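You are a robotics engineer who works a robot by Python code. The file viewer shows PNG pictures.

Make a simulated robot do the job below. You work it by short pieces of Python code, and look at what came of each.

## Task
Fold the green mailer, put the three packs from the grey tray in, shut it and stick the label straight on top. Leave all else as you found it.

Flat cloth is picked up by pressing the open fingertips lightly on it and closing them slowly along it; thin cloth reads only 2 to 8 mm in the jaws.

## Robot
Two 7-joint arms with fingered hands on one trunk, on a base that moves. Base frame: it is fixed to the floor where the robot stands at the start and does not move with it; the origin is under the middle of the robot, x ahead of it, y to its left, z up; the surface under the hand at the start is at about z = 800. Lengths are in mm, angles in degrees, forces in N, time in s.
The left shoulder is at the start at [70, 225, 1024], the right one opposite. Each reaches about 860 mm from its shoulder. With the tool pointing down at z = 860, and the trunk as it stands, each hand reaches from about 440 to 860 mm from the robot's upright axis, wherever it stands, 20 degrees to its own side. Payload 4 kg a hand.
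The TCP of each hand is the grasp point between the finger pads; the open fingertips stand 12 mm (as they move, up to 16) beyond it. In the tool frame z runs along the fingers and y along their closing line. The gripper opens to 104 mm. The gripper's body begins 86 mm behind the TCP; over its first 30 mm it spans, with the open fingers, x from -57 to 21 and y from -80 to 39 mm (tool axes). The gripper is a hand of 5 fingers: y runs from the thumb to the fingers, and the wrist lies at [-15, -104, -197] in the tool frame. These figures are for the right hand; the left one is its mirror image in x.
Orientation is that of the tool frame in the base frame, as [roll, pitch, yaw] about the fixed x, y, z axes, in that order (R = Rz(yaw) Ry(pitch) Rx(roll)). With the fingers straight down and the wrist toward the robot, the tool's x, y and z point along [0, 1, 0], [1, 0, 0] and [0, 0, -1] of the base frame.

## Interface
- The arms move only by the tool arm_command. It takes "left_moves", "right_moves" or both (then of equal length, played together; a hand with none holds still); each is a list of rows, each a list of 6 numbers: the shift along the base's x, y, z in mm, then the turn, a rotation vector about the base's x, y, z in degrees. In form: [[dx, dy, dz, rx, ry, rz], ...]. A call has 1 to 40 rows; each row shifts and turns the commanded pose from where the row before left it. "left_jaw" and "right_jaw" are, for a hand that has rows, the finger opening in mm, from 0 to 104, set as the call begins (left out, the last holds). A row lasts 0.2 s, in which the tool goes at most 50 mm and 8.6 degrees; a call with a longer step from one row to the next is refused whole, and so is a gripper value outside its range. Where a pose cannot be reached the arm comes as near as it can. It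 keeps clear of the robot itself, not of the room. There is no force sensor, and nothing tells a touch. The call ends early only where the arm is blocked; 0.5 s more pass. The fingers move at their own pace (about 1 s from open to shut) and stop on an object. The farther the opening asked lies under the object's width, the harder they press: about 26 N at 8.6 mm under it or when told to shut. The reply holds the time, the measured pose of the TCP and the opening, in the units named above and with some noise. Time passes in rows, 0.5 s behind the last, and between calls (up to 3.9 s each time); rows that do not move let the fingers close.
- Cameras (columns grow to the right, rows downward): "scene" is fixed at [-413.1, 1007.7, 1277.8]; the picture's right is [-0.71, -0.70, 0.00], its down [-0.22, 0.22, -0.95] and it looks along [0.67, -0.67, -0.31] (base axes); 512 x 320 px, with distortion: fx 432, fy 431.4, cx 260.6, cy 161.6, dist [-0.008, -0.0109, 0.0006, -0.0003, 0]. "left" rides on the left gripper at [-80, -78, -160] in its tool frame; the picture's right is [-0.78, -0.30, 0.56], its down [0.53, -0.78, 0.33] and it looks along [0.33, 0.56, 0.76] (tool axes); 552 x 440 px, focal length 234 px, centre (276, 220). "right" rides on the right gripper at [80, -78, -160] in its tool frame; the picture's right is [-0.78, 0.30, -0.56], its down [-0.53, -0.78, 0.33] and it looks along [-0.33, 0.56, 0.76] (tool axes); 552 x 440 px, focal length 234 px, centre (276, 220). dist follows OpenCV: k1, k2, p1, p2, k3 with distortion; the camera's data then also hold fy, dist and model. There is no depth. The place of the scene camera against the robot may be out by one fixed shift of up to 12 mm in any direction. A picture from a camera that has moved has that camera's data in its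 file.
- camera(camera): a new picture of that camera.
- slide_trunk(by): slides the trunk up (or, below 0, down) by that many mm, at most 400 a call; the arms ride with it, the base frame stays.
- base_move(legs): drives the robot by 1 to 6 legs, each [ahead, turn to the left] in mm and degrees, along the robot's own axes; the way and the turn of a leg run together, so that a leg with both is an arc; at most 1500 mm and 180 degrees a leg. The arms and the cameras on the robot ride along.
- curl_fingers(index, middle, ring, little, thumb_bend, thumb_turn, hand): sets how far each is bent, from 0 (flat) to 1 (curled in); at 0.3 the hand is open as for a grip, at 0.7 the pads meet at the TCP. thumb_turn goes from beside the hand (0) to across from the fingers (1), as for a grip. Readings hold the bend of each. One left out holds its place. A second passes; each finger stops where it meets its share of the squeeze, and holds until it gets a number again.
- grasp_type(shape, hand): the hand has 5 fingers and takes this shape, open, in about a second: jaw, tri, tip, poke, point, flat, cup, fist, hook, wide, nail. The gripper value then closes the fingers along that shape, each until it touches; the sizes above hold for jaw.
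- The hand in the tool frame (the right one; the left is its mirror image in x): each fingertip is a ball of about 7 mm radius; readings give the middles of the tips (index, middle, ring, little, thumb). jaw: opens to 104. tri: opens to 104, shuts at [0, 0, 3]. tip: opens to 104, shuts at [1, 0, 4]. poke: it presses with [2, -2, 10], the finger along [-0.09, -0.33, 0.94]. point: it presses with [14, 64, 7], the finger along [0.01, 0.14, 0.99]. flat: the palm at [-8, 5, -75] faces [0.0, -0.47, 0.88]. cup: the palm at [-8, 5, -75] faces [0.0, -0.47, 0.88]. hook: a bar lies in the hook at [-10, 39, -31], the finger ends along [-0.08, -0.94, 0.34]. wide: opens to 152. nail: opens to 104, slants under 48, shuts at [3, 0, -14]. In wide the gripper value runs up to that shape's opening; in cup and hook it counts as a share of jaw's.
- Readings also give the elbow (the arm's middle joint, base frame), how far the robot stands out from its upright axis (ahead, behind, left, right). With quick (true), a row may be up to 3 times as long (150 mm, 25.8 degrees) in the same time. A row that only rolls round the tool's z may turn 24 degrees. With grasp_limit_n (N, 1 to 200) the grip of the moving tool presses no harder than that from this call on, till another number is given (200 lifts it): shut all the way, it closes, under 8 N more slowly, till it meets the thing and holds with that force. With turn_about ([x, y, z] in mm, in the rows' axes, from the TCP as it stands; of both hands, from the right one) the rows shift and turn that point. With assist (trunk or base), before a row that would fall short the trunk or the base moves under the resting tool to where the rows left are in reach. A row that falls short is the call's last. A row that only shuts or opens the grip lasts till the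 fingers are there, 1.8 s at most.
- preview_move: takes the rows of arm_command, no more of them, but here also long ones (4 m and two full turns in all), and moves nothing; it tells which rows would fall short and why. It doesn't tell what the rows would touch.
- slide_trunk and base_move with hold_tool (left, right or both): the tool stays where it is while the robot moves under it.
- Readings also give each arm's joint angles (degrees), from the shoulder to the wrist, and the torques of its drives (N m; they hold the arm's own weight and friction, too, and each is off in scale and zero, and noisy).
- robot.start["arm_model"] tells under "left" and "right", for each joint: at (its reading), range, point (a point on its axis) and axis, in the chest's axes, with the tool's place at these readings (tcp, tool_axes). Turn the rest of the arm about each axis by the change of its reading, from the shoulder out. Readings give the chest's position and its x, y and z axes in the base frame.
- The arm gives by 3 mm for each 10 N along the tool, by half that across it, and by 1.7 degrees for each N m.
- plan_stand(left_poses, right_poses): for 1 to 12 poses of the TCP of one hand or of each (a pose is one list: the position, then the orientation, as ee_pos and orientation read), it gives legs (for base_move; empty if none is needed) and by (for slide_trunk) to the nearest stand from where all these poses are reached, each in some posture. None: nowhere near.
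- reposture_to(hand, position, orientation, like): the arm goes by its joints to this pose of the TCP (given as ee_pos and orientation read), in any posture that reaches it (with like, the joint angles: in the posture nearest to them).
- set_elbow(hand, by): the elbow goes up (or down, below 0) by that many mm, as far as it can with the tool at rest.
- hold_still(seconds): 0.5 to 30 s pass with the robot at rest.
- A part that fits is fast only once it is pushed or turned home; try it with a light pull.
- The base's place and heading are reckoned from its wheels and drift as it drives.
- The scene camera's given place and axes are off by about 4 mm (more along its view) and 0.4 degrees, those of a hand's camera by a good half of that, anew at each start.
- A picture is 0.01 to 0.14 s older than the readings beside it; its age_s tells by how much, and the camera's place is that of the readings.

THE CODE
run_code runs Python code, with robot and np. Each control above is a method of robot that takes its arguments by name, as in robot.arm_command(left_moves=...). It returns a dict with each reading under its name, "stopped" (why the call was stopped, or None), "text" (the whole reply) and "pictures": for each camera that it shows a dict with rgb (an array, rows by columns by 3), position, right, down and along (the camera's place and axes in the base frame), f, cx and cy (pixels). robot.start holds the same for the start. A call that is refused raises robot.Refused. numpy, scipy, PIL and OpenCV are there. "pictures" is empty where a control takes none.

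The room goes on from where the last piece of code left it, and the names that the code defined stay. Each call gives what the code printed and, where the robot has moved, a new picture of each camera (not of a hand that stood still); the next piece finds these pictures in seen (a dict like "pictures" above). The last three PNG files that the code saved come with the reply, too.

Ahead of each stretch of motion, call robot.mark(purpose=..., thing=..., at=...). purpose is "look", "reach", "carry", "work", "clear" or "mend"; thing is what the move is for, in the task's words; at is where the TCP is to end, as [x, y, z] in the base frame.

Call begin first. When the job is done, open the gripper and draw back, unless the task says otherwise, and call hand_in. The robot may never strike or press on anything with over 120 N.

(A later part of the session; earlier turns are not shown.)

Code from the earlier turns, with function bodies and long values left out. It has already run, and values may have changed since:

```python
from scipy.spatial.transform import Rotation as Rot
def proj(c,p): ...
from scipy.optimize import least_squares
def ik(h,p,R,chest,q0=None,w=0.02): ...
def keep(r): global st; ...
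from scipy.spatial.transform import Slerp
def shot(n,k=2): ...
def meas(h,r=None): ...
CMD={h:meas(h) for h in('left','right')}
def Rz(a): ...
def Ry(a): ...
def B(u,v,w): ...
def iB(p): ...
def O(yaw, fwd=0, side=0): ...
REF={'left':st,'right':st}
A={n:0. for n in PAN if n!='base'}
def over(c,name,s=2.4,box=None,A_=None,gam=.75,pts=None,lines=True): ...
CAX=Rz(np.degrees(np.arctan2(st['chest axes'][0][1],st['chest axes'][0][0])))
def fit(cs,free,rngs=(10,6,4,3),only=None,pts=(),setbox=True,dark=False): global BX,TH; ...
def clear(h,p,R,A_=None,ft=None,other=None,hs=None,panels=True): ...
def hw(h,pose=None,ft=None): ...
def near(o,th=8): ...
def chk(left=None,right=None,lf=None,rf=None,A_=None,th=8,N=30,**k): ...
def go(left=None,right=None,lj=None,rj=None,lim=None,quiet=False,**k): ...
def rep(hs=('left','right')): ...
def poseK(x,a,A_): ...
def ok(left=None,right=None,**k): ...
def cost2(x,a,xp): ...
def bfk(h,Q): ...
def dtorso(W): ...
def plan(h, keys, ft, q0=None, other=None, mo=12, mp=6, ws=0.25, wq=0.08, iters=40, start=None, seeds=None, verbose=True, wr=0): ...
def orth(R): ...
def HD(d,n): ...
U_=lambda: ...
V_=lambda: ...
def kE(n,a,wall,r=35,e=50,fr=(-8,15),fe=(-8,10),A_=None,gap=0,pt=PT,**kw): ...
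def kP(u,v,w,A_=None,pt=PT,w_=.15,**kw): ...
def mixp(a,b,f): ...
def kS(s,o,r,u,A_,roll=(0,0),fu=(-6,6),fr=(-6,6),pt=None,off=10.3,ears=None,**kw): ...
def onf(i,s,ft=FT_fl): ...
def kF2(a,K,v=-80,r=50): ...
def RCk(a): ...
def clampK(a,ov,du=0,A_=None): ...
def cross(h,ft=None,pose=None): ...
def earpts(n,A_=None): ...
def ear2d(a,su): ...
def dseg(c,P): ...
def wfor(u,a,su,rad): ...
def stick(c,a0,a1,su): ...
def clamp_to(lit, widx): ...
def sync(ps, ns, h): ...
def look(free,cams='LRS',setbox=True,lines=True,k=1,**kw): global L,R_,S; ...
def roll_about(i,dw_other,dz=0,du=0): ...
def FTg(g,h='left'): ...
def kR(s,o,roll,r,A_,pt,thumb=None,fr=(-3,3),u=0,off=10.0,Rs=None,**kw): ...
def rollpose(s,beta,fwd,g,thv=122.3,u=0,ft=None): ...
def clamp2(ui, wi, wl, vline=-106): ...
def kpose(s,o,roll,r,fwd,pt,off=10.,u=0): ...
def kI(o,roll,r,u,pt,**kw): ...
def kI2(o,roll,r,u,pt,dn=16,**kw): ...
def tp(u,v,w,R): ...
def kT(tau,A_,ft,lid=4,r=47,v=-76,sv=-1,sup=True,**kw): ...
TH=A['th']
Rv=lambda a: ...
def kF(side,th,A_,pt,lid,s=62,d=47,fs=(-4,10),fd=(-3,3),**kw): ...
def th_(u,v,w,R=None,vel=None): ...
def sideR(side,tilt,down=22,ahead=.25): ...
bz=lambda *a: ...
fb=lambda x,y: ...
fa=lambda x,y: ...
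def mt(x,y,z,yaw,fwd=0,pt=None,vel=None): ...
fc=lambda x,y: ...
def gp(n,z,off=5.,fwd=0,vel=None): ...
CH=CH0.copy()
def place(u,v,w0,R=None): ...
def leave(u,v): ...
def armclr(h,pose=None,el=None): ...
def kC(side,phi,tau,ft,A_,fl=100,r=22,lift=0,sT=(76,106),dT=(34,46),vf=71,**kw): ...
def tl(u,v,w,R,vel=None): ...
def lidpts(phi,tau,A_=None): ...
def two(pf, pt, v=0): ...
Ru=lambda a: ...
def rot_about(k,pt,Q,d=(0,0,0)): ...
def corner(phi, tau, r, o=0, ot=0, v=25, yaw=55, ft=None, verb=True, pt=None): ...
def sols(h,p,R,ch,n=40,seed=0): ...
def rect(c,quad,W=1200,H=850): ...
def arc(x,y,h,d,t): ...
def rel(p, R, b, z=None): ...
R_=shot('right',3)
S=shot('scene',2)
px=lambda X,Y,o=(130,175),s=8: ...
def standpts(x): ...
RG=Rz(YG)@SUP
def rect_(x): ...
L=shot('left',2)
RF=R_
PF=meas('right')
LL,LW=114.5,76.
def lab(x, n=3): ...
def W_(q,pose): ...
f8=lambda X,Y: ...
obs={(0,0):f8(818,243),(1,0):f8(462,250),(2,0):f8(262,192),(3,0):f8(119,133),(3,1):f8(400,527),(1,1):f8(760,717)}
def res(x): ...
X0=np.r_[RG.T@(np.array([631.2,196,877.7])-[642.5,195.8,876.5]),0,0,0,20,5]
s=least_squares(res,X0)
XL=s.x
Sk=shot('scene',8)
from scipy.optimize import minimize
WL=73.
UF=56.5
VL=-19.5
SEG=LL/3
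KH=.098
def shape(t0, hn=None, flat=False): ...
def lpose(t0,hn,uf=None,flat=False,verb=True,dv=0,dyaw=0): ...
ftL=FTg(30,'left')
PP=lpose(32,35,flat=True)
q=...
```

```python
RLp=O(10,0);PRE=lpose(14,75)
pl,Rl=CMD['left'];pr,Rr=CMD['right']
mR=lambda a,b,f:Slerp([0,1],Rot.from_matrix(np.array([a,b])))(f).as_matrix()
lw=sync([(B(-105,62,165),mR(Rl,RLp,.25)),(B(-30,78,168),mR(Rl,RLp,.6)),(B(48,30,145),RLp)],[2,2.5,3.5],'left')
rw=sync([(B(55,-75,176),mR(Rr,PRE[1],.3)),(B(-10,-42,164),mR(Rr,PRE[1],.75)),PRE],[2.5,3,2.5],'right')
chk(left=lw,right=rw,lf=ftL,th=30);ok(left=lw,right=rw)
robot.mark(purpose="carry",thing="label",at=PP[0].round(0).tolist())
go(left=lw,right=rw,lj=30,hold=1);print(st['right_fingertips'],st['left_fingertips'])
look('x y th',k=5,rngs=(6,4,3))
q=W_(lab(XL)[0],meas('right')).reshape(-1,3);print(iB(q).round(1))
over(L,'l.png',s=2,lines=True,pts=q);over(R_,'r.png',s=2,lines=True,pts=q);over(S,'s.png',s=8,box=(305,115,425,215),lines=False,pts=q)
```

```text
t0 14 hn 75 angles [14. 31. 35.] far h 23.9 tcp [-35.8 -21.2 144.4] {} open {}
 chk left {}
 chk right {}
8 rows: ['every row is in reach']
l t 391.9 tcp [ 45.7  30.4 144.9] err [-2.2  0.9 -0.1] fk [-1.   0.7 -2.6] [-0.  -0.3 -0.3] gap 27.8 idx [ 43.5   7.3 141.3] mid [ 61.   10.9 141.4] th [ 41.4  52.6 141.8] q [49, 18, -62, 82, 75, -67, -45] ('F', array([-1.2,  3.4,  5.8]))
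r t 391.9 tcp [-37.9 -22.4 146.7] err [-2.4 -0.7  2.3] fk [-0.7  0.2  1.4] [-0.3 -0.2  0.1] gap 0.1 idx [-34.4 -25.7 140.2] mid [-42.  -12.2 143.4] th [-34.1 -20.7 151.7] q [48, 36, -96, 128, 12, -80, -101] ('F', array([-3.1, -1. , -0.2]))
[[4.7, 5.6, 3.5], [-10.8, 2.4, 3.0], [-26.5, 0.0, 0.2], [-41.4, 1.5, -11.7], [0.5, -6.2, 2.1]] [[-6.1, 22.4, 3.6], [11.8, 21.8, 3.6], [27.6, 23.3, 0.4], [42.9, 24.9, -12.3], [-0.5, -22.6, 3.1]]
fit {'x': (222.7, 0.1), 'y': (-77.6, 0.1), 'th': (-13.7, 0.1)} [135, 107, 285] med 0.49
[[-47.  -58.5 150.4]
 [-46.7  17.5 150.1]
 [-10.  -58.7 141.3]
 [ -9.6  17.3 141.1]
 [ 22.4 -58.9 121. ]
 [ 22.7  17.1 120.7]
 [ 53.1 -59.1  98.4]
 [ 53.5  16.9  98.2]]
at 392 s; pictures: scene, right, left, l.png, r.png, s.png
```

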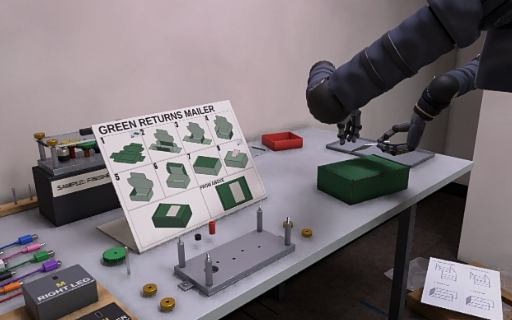

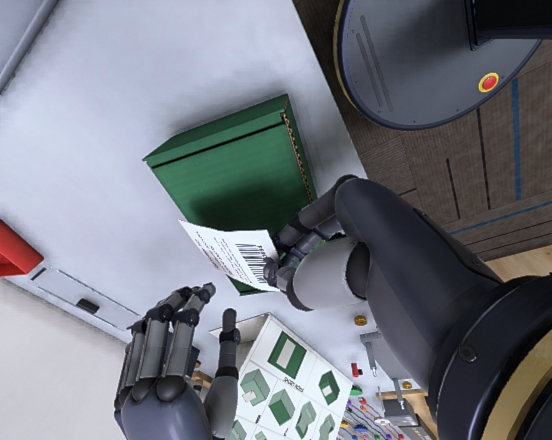

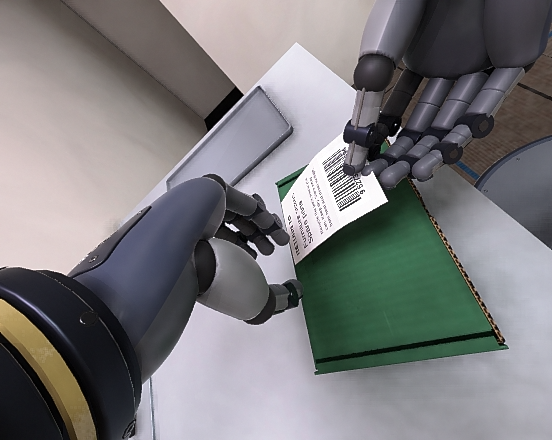

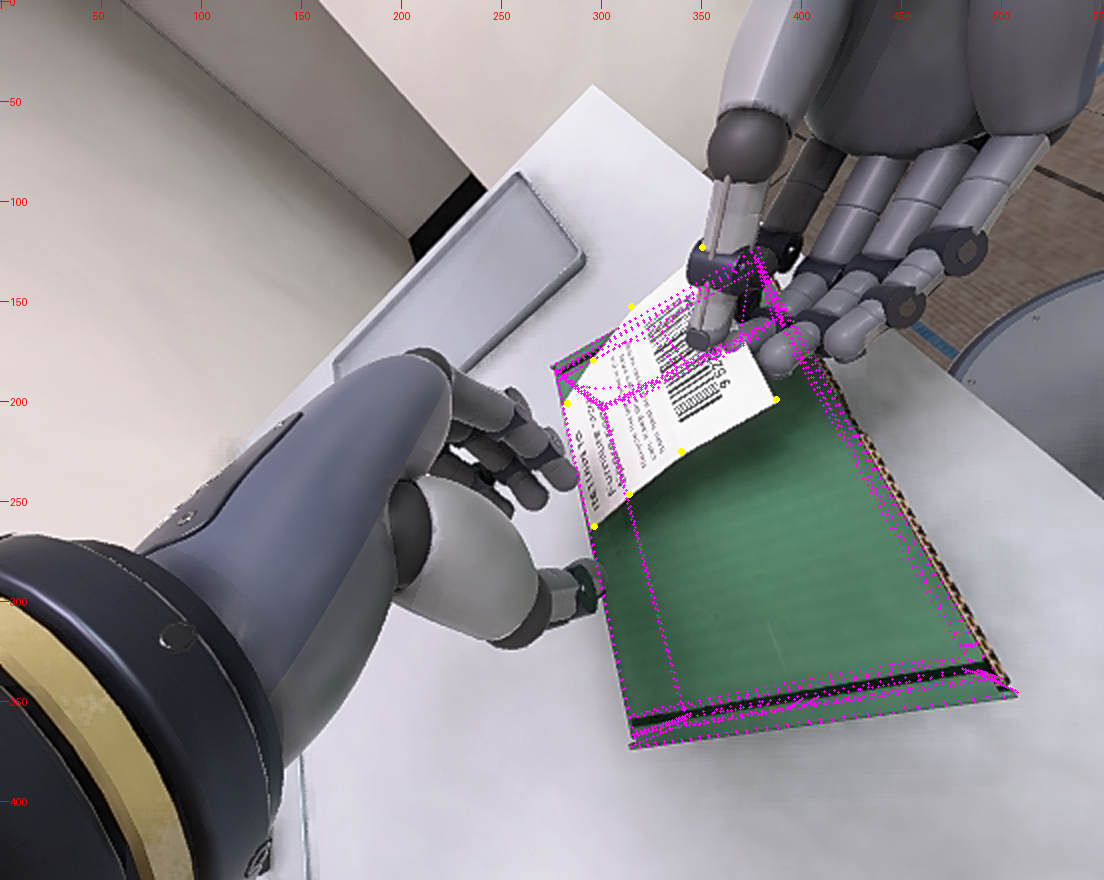

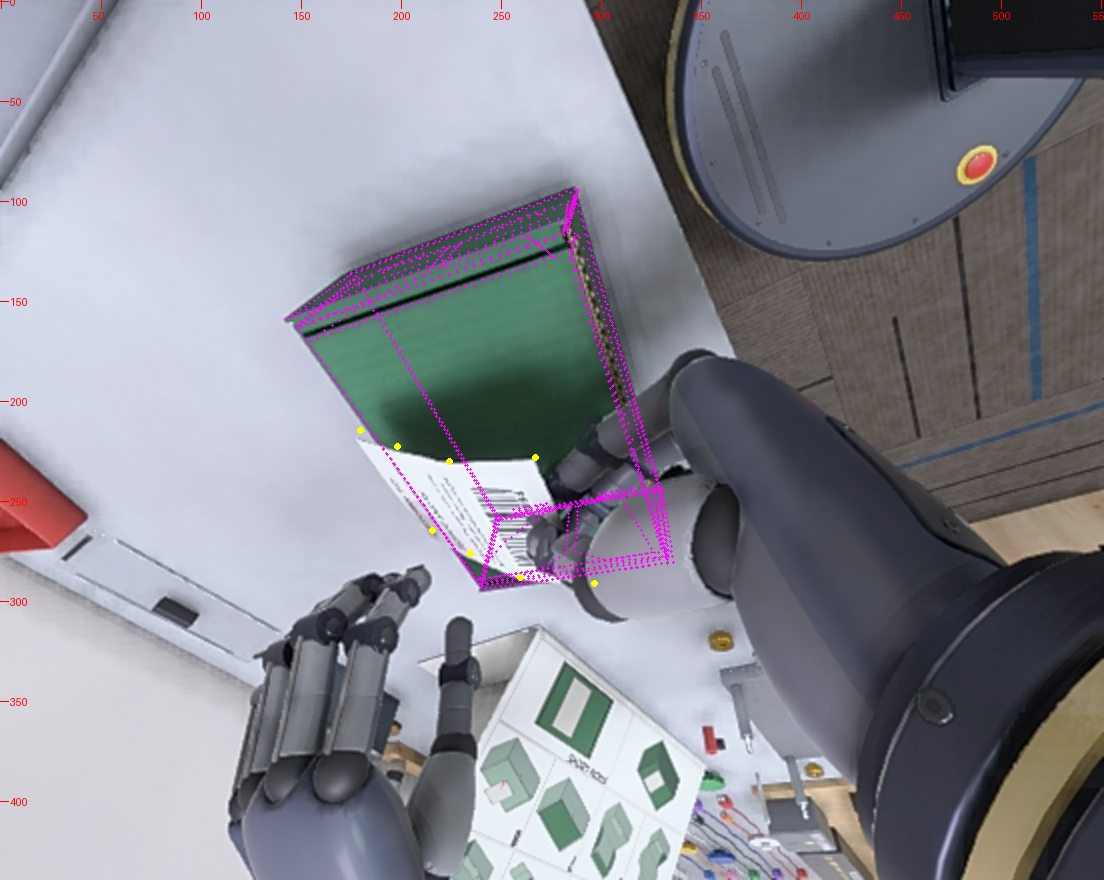

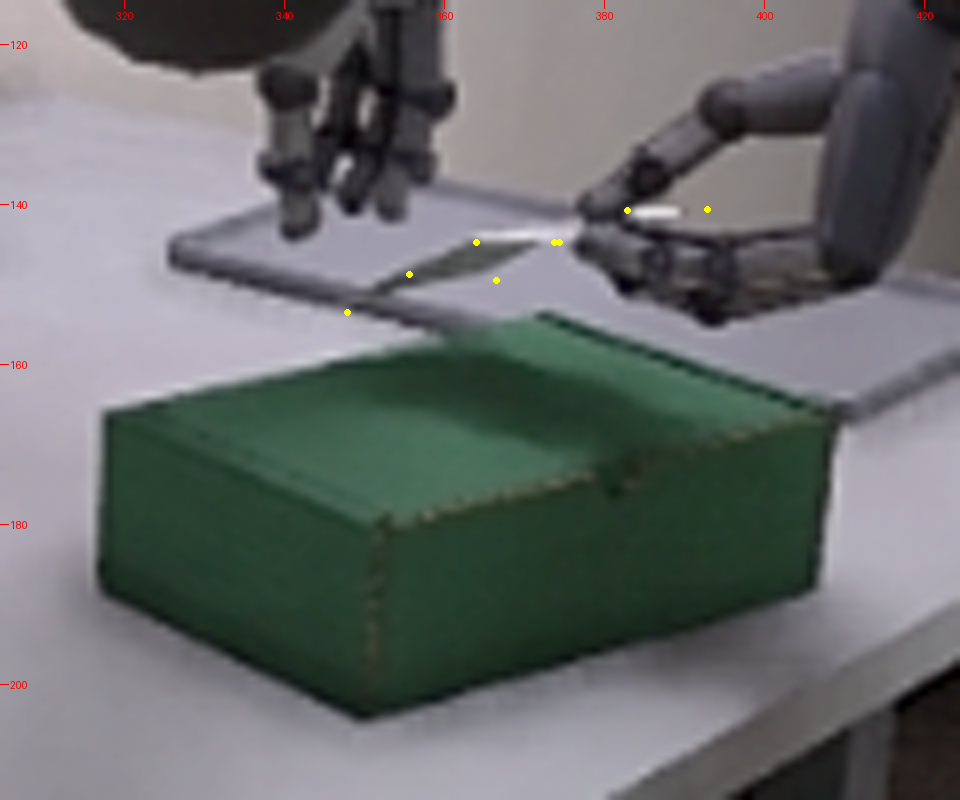

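```python
LG=shot('left',10);RG_=shot('right',10);PGm=meas('right')
over(LG,'l.png',s=7,box=(265,115,405,275),lines=False,gam=1.3);over(RG_,'r.png',s=8,box=(165,200,305,305),lines=False,gam=1.3)
```

```text
at 392 s; pictures: l.png, r.png
```

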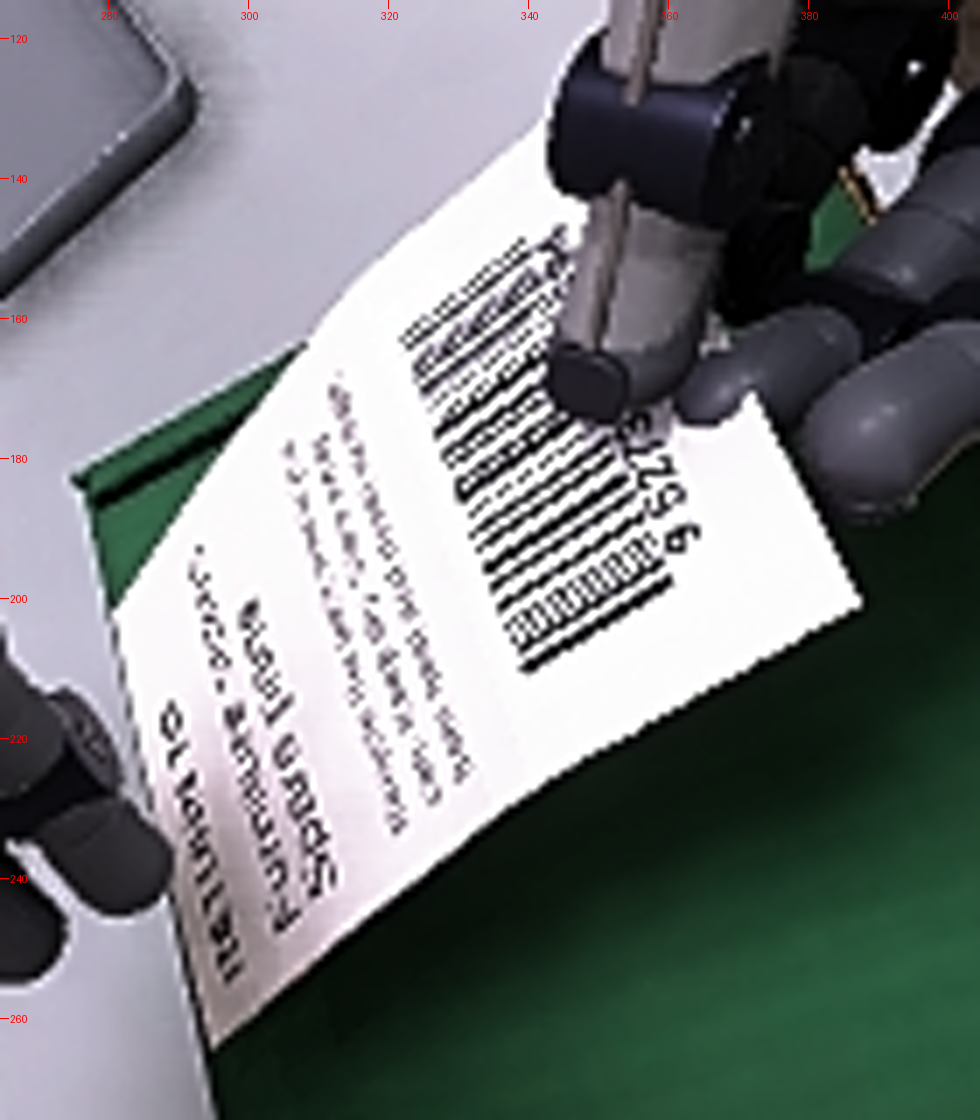

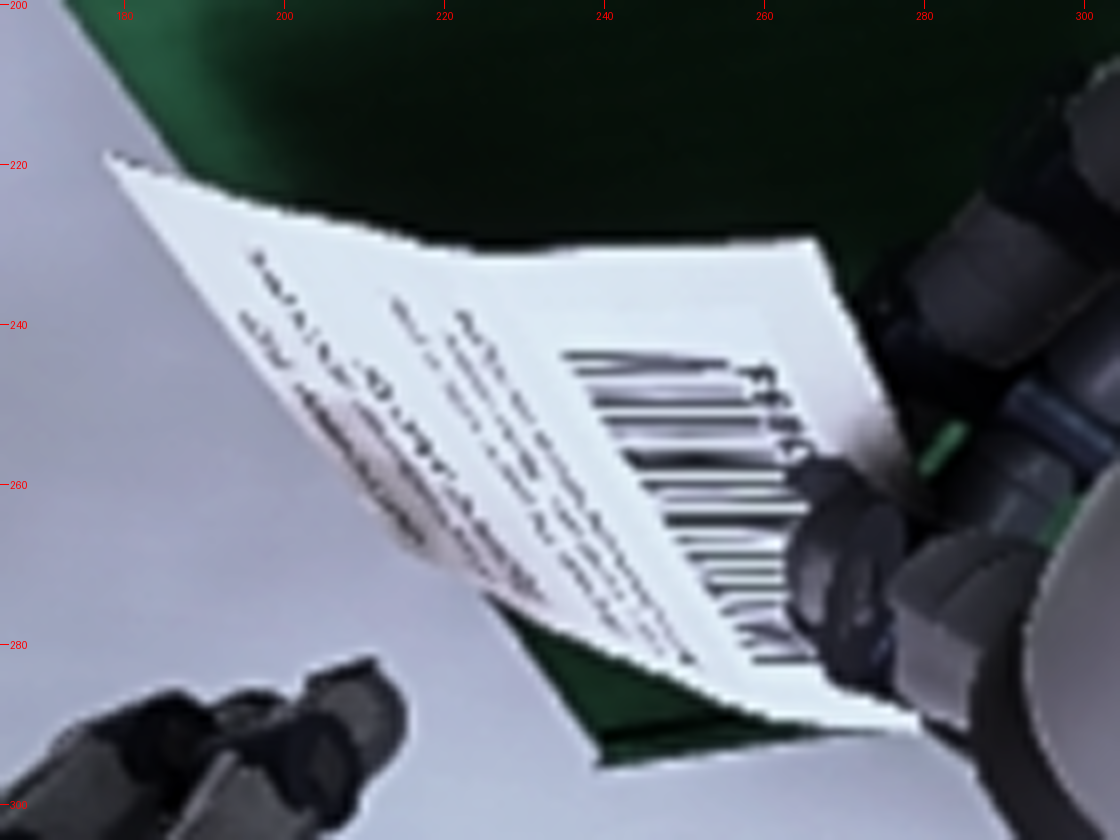

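```python
f7=lambda X,Y:px(X,Y,(265,115),7)
oL_={(0,1):f7(863,603),(1,1):f7(522,799),(3,1):f7(212,1051),(3,0):f7(110,612),(1,0):f7(352,281)}
oR_={(0,0):f8(815,238),(1,0):f8(465,254),(3,0):f8(102,151),(3,1):f8(408,551),(1,1):f8(760,719)}
eL_=[((0,1),(0,0),f7(752,395)),((0,0),(1,0),f7(545,118)),((2,1),(3,1),f7(300,977)),((1,1),(2,1),f7(420,875)),((2,0),(3,0),f7(170,525)),((1,0),(2,0),f7(270,388))]
eR_=[((0,1),(1,1),f8(900,731)),((0,0),(0,1),f8(905,440)),((2,0),(3,0),f8(200,181)),((1,0),(2,0),f8(350,229)),((1,1),(2,1),f8(650,675))]
def rcam(c,x,o,es,pose):
    uv=proj(c,W_(lab(x)[0],pose));r=[(uv[k]-v)*(.5 if k[0]==1 else 1) for k,v in o.items()]
    for a,b,v in es:
        e=uv[a]-uv[b];e/=np.linalg.norm(e);d=v-uv[b];r.append([e[0]*d[1]-e[1]*d[0]])
    return np.concatenate(r)
A_sv=dict(A)
def summ(x,nm):
    q=W_(lab(x)[0],PGm);b=iB(q.reshape(-1,3)).reshape(4,2,3);t=b[3,1]-b[3,0]
    print(nm,x.round(1),'far',b[3].mean(0).round(1),'near',b[0].mean(0).round(1),'yaw',round(np.degrees(np.arctan2(-t[0],t[1])),2),'roll',round(np.degrees(np.arctan2(t[2],t[1])),2))
for nm,cs in(('L',[LG]),('R',[RG_]),('LR',[LG,RG_])):
    fit(cs,'x y th',rngs=(4,3,2),dark=True)
    f=lambda x:np.concatenate(([rcam(LG,x,oL_,eL_,PGm)] if 'L' in nm else [])+([rcam(RG_,x,oR_,eR_,PGm)] if 'R' in nm else [])+[(x-XL)/[3,2,3,5,5,5,8,3]])
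    s=least_squares(f,XL);summ(s.x,nm);print('   rms',np.sqrt((s.fun**2).mean()).round(2))
XL2=s.x
```

```text
fit {'x': (222.2, 0.1), 'y': (-77.1, 0.1), 'th': (-13.9, 0.1)} [135] med 0.51
L [-6.2 -1.2 -5.8  9.6 -4.4 -0.2 16.8  3.6] far [ 56.6 -19.6 100.3] near [-45.1 -20.1 149.9] yaw 0.7 roll -0.84
   rms 0.31
fit {'x': (222.8, 0.2), 'y': (-78.4, 0.2), 'th': (-13.5, 0.1)} [109] med 0.37
R [-5.7 -2.1 -7.  10.7 -4.6  0.2 17.3  3.7] far [ 54.7 -18.5 101. ] near [-46.6 -19.5 151.1] yaw 0.43 roll 0.29
   rms 0.35
fit {'x': (222.6, 0.1), 'y': (-77.6, 0.1), 'th': (-13.7, 0.1)} [134, 106] med 0.52
LR [-6.3 -1.5 -5.9 10.3 -5.  -0.2 17.9  3.3] far [ 55.7 -18.9 100.6] near [-45.8 -19.5 150.2] yaw 0.38 roll -0.15
   rms 0.42
at 392 s; pictures: none, as the robot has not moved
```

```python
XL=XL2
dP=PGm[0]-CMD['right'][0];dR=PGm[1].T@CMD['right'][1];print(dP.round(1))
dP=dP*[1,1,.7]
cp=lambda k:(k[0]-dP,k[1]@dR)
ks=[cp(lpose(t0,hn,uf=58,dyaw=-.1)) for t0,hn in((15,55),(20,46),(26,41),(32,36))]
rw=sync(ks,[2,1.5,1.5,2],'right')
lw=sync([(B(44,5,130),RLp),(B(39,-17,106),RLp),(B(38,-19.5,95),RLp)],[3,2.5,1.5],'left')
chk(left=lw,right=rw,th=12);ok(left=lw,right=rw)
robot.mark(purpose="carry",thing="label",at=ks[-1][0].round(0).tolist())
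go(left=lw,right=rw);print(st['right_fingertips'])
look('x y th',k=5,rngs=(4,3,2))
TG=np.array([B(u,v,WL) for u,v in((56.5,VL-38),(56.5,VL+38),(-58,VL+38),(-58,VL-38),(18.3,VL-38),(18.3,VL+38))])
over(L,'l.png',s=4,box=(220,110,480,340),lines=False,pts=TG);over(R_,'r.png',s=4,box=(130,120,380,330),lines=False,pts=TG);over(S,'s.png',s=8,box=(305,115,425,215),lines=False,pts=TG)
```

```text
[-2.4 -0.7  2.3]
t0 15 hn 55 angles [15. 32. 36.] far h 2.3 tcp [-34.6 -22.2 124.2] {} open {}
t0 20 hn 46 angles [20. 26. 25.] far h 0.0 tcp [-39.7 -22.2 114.6] {} open {}
t0 26 hn 41 angles [26. 22. 15.] far h -0.0 tcp [-42.  -22.2 108.9] {'lid': (13.8, 'mid2')} open {}
t0 32 hn 36 angles [32. 18.  6.] far h 0.0 tcp [-42.7 -22.2 103.2] {'F': (11.5, 'mid2'), 'lid': (10.5, 'mid2'), 'tuck': (11.4, 'mid2')} open {}
 chk left {'lid': (11.6, 'idx3', 1.0)}
 chk right {}
7 rows: ['every row is in reach']
l t 394.3 tcp [ 37.1 -21.7  96.3] err [-1.4 -1.9  1.3] fk [ 0.2 -0.4 -0.1] [-0.  -0.3  0. ] gap 27.8 idx [ 34.9 -44.8  92.7] mid [ 52.4 -41.2  92.8] th [33.   1.4 93. ] q [46, 12, -65, 76, 70, -62, -44] ('F', array([-2. ,  2.6,  5.3]))
r t 394.3 tcp [-41.9 -21.3 103.1] err [-1.4  0.   1.5] fk [-0.  -0.9  0.7] [0.2 0.  0. ] gap 0.1 idx [-40.7 -24.5  95.8] mid [-46.6 -11.  101.4] th [-36.6 -19.6 106.6] q [50, 38, -92, 120, 37, -68, -108] ('F', array([-1.7, -0.7, -1.4]))
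[[4.7, 5.6, 3.5], [-10.8, 2.4, 3.0], [-26.5, 0.0, 0.2], [-41.4, 1.5, -11.7], [0.5, -6.2, 2.1]]
fit {'x': (223.1, 0.1), 'y': (-77.9, 0.1), 'th': (-13.7, 0.1)} [110, 112, 215] med 0.51
at 394 s; pictures: scene, right, left, l.png, r.png, s.png
```

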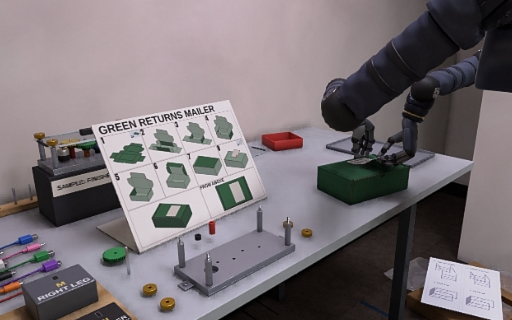

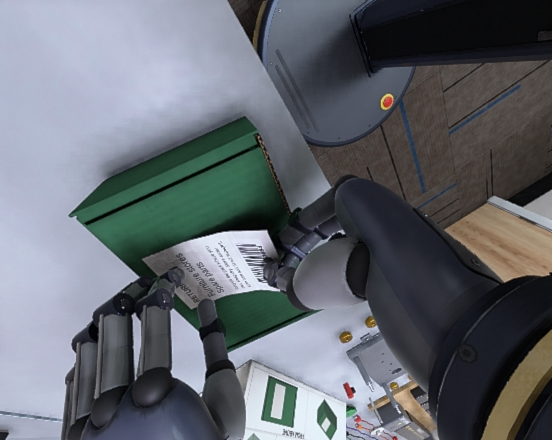

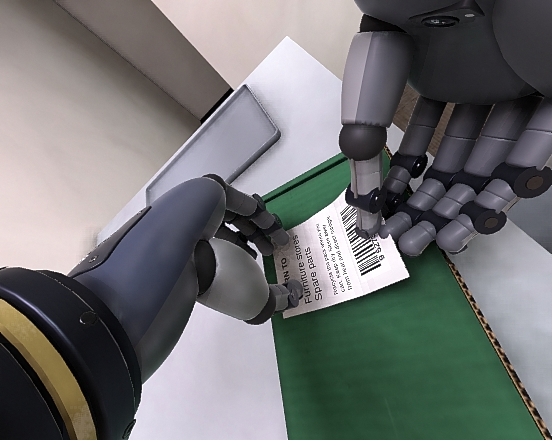

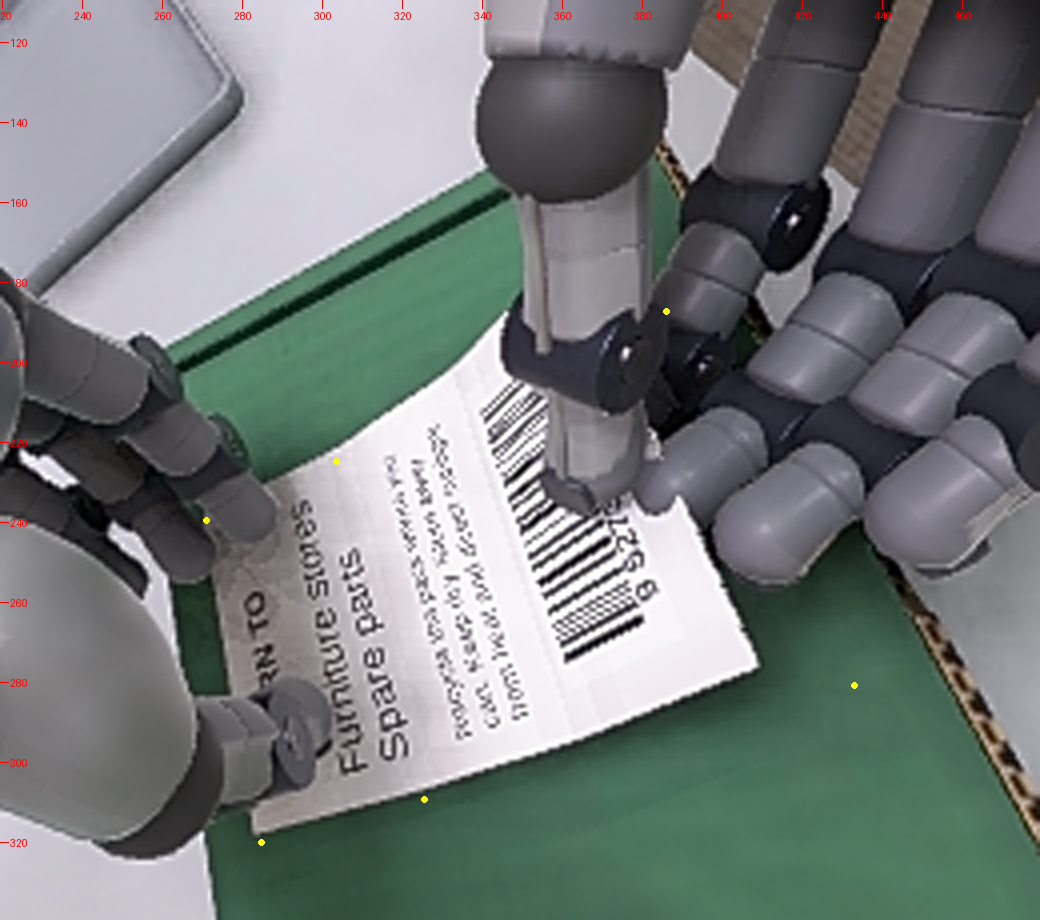

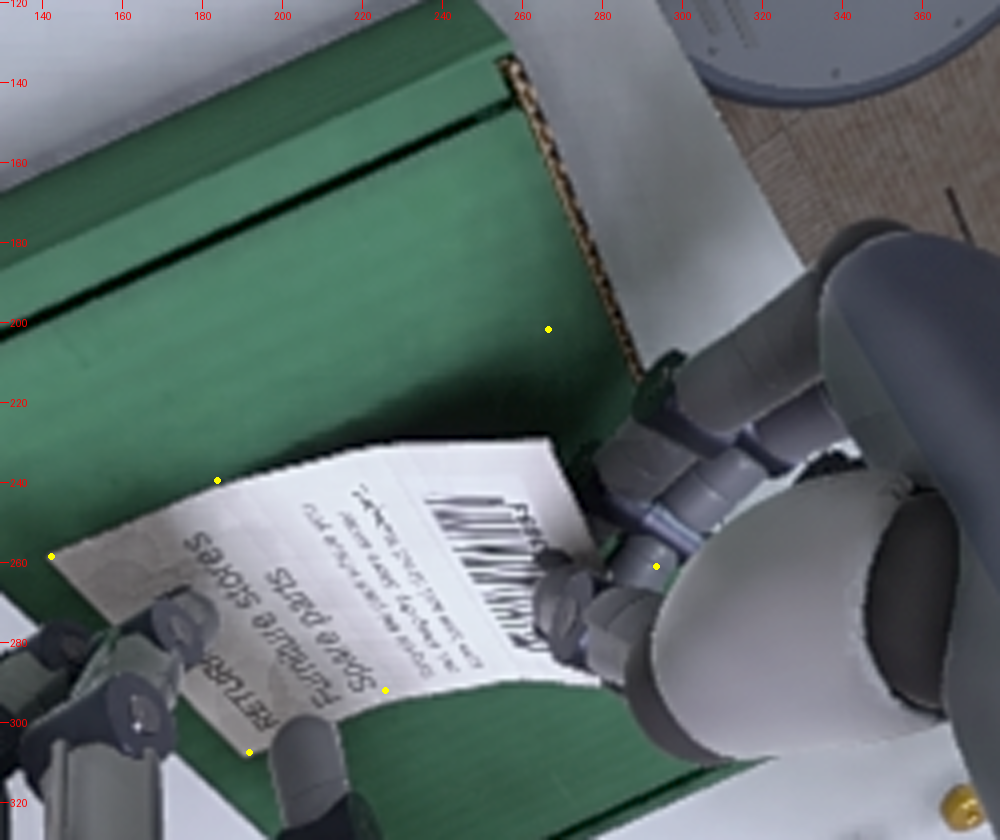

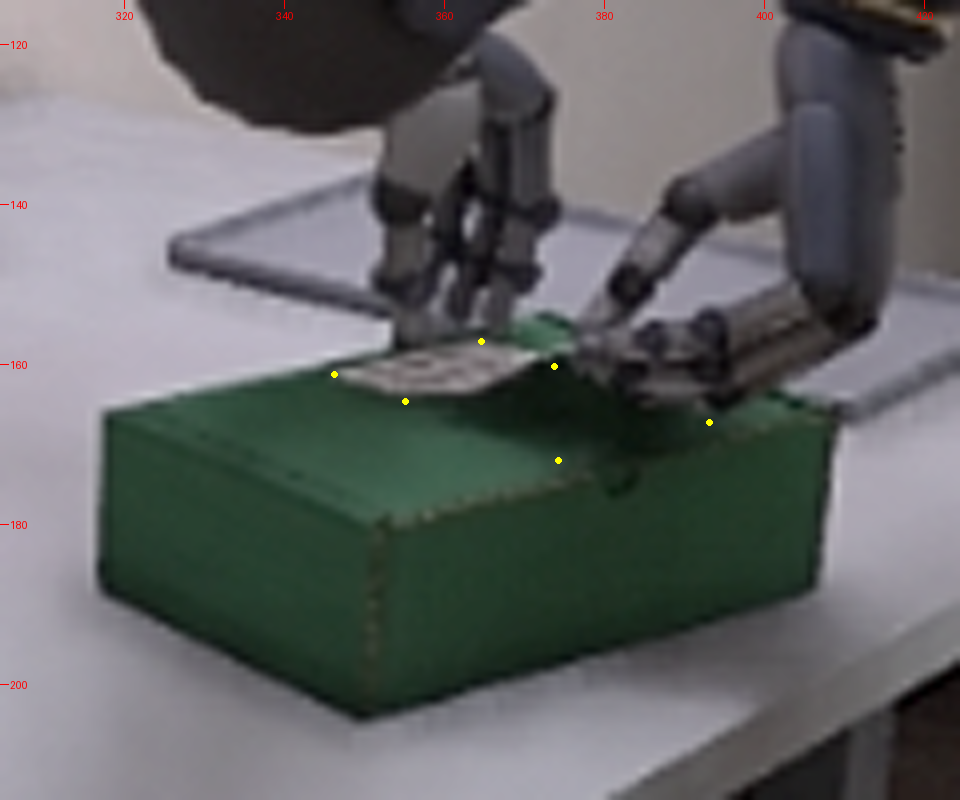

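```python
REF['left']=st;REF['right']=st
lw=[(B(38,-18.5,85),RLp,6),(B(38,-18.5,80.5),RLp,2.5)]
ok(left=lw)
robot.mark(purpose="work",thing="label",at=lw[-1][0].round(0).tolist())
go(left=lw,hold=1);rep(['right'])
look([],k=4)
over(L,'l.png',s=4,box=(220,110,480,340),lines=False,pts=TG);over(R_,'r.png',s=4,box=(130,120,380,330),lines=False,pts=TG);over(S,'s.png',s=8,box=(305,115,425,215),lines=False,pts=TG)
```

```text
4 rows: ['every row is in reach']
l t 395.4 tcp [ 36.2 -18.5  83.8] err [-1.8  0.5  3.3] fk [-0.9 -0.4  1.5] [-0.  -0.3  0.1] gap 28.2 idx [ 34.  -41.6  80.2] mid [ 51.5 -38.   80.3] th [32.   4.7 80.5] q [45, 11, -65, 74, 70, -61, -46] ('F', array([ 0.8, -1.7, -4.7]))
r t 395.4 tcp [-42.6 -21.1 103.3] err [-1.6  0.1  1.7] fk [ 0.4 -1.4  0.3] [ 0.2 -0.1 -0.1] gap 0.1 idx [-41.5 -24.3  96. ] mid [-47.4 -10.8 101.6] th [-37.3 -19.4 106.8] q [50, 38, -92, 120, 37, -68, -108] ('F', array([ 0.2,  1.5, -1.7]))
at 395 s; pictures: scene, left, l.png, r.png, s.png
```

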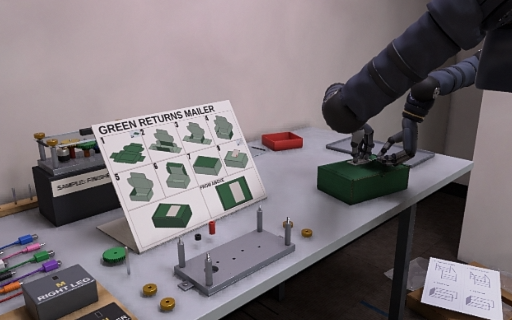

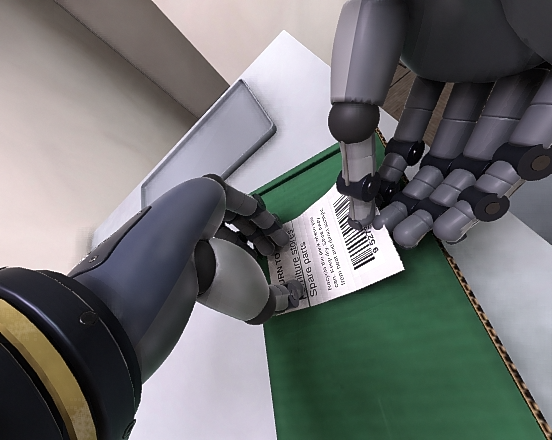

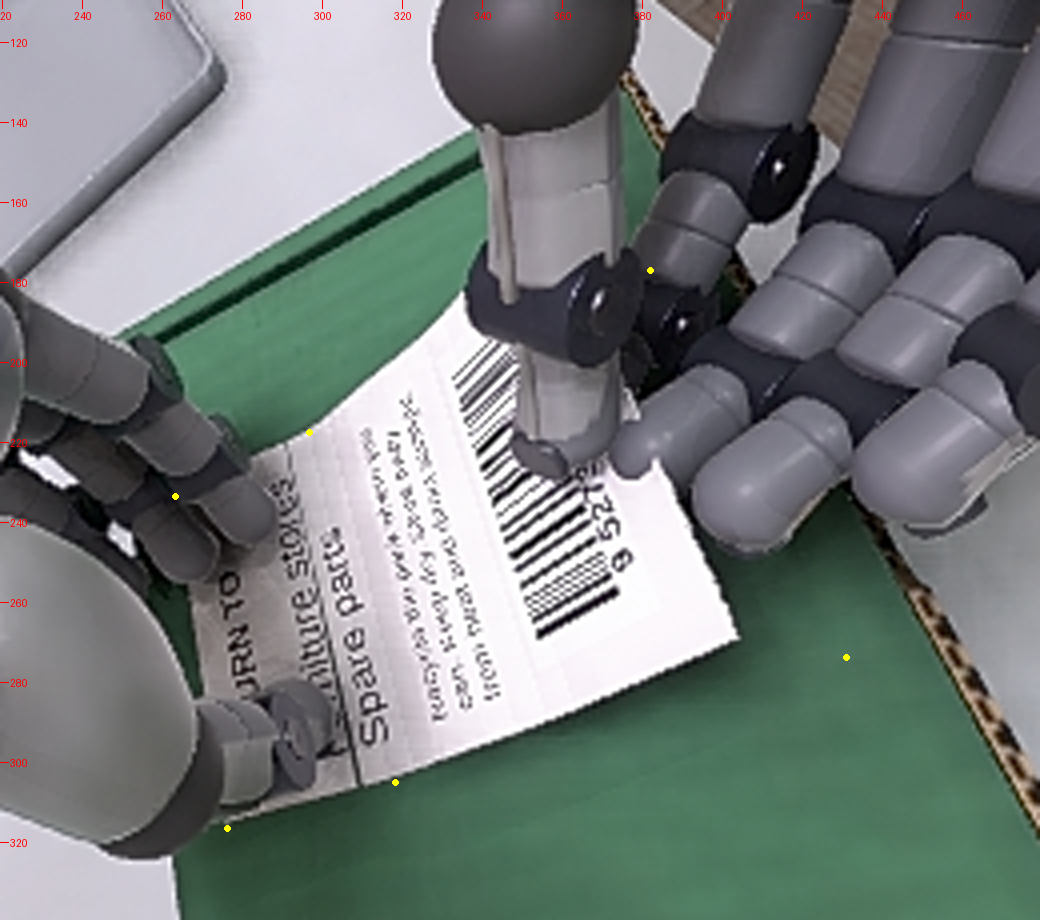

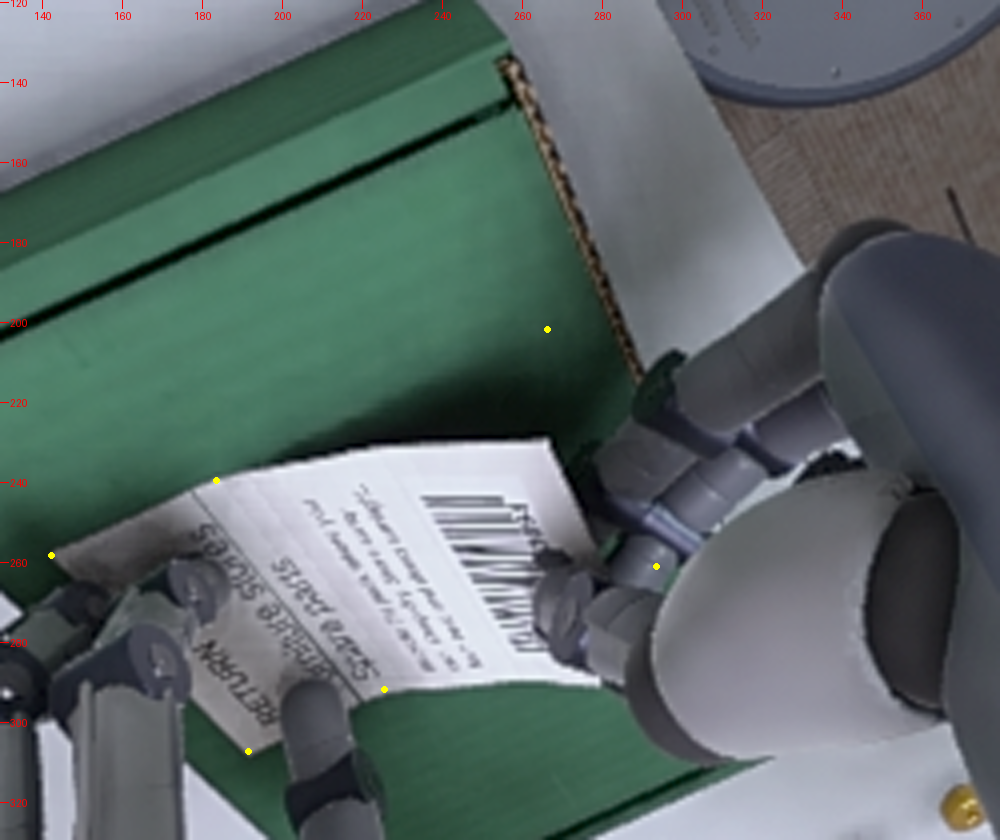

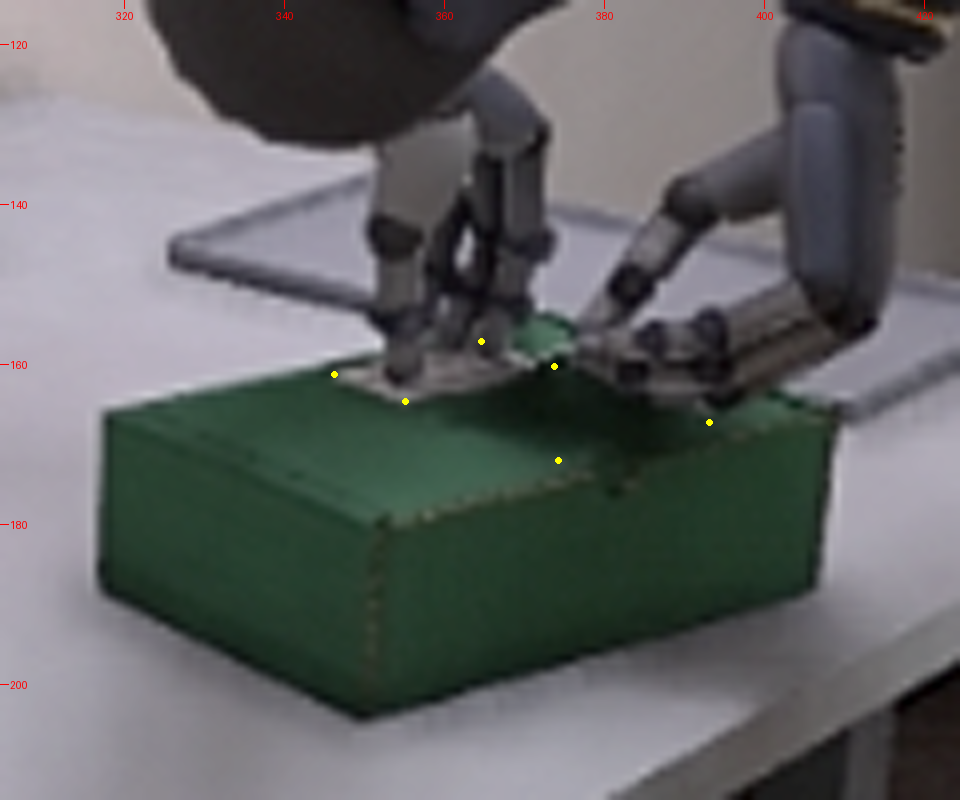

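```python
pr,Rr=CMD['right']
rw=[(pr+bz(-12,-3,6),Rr,7),(pr+bz(-38,-18,12),Rr,15),(pr+bz(-55,-120,45),Rr,35)]
chk(right=rw,rf=FTg(13,'right'),th=12);ok(right=rw)
robot.mark(purpose="clear",thing="label",at=rw[-1][0].round(0).tolist())
keep(robot.arm_command(right_moves=[[0]*6],right_jaw=13));print(st['right_fingertips'],st['right_finger_gap'])
go(right=rw);rep(['left'])
look([],k=4)
over(L,'l.png',s=4,box=(220,110,480,340),lines=False,pts=TG);over(R_,'r.png',s=2,lines=False,pts=TG);over(S,'s.png',s=8,box=(305,115,425,215),lines=False,pts=TG)
```

```text
chk right {'F': (5.6, 'mid2', 0.0), 'lid': (4.4, 'mid2', 0.0), 'tuck': (5.2, 'mid2', 0.0)}
8 rows: ['every row is in reach']
[[5.6, 15.0, 3.6], [-11.3, 13.7, 3.9], [-26.8, 13.6, 0.4], [-41.7, 15.0, -11.8], [0.2, -14.7, 2.4]] 12.6
r t 399.2 tcp [ -95.6 -140.4  146.9] err [0.5 0.3 0.3] fk [ 1.4 -0.  -0.1] [ 0.2  0.1 -0.2] gap 11.1 idx [ -98.2 -146.1  132.3] mid [-106.7 -131.3  135.5] th [ -85.2 -136.9  156.9] q [48, 64, -94, 142, 33, -64, -109] ('F', array([-2. , -1.6, -2.4]))
l t 399.2 tcp [ 36.7 -19.6  82.9] err [-1.6 -0.7  2.4] fk [-0.8 -0.9  1.7] [-0.2 -0.2 -0.1] gap 30.6 idx [ 34.4 -43.6  78.6] mid [ 50.2 -39.   79.3] th [33.7  3.1 79.4] q [45, 11, -65, 74, 70, -61, -46] ('F', array([ 1.3, -0.3, -4.8]))
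at 399 s; pictures: scene, right, l.png, r.png, s.png
```

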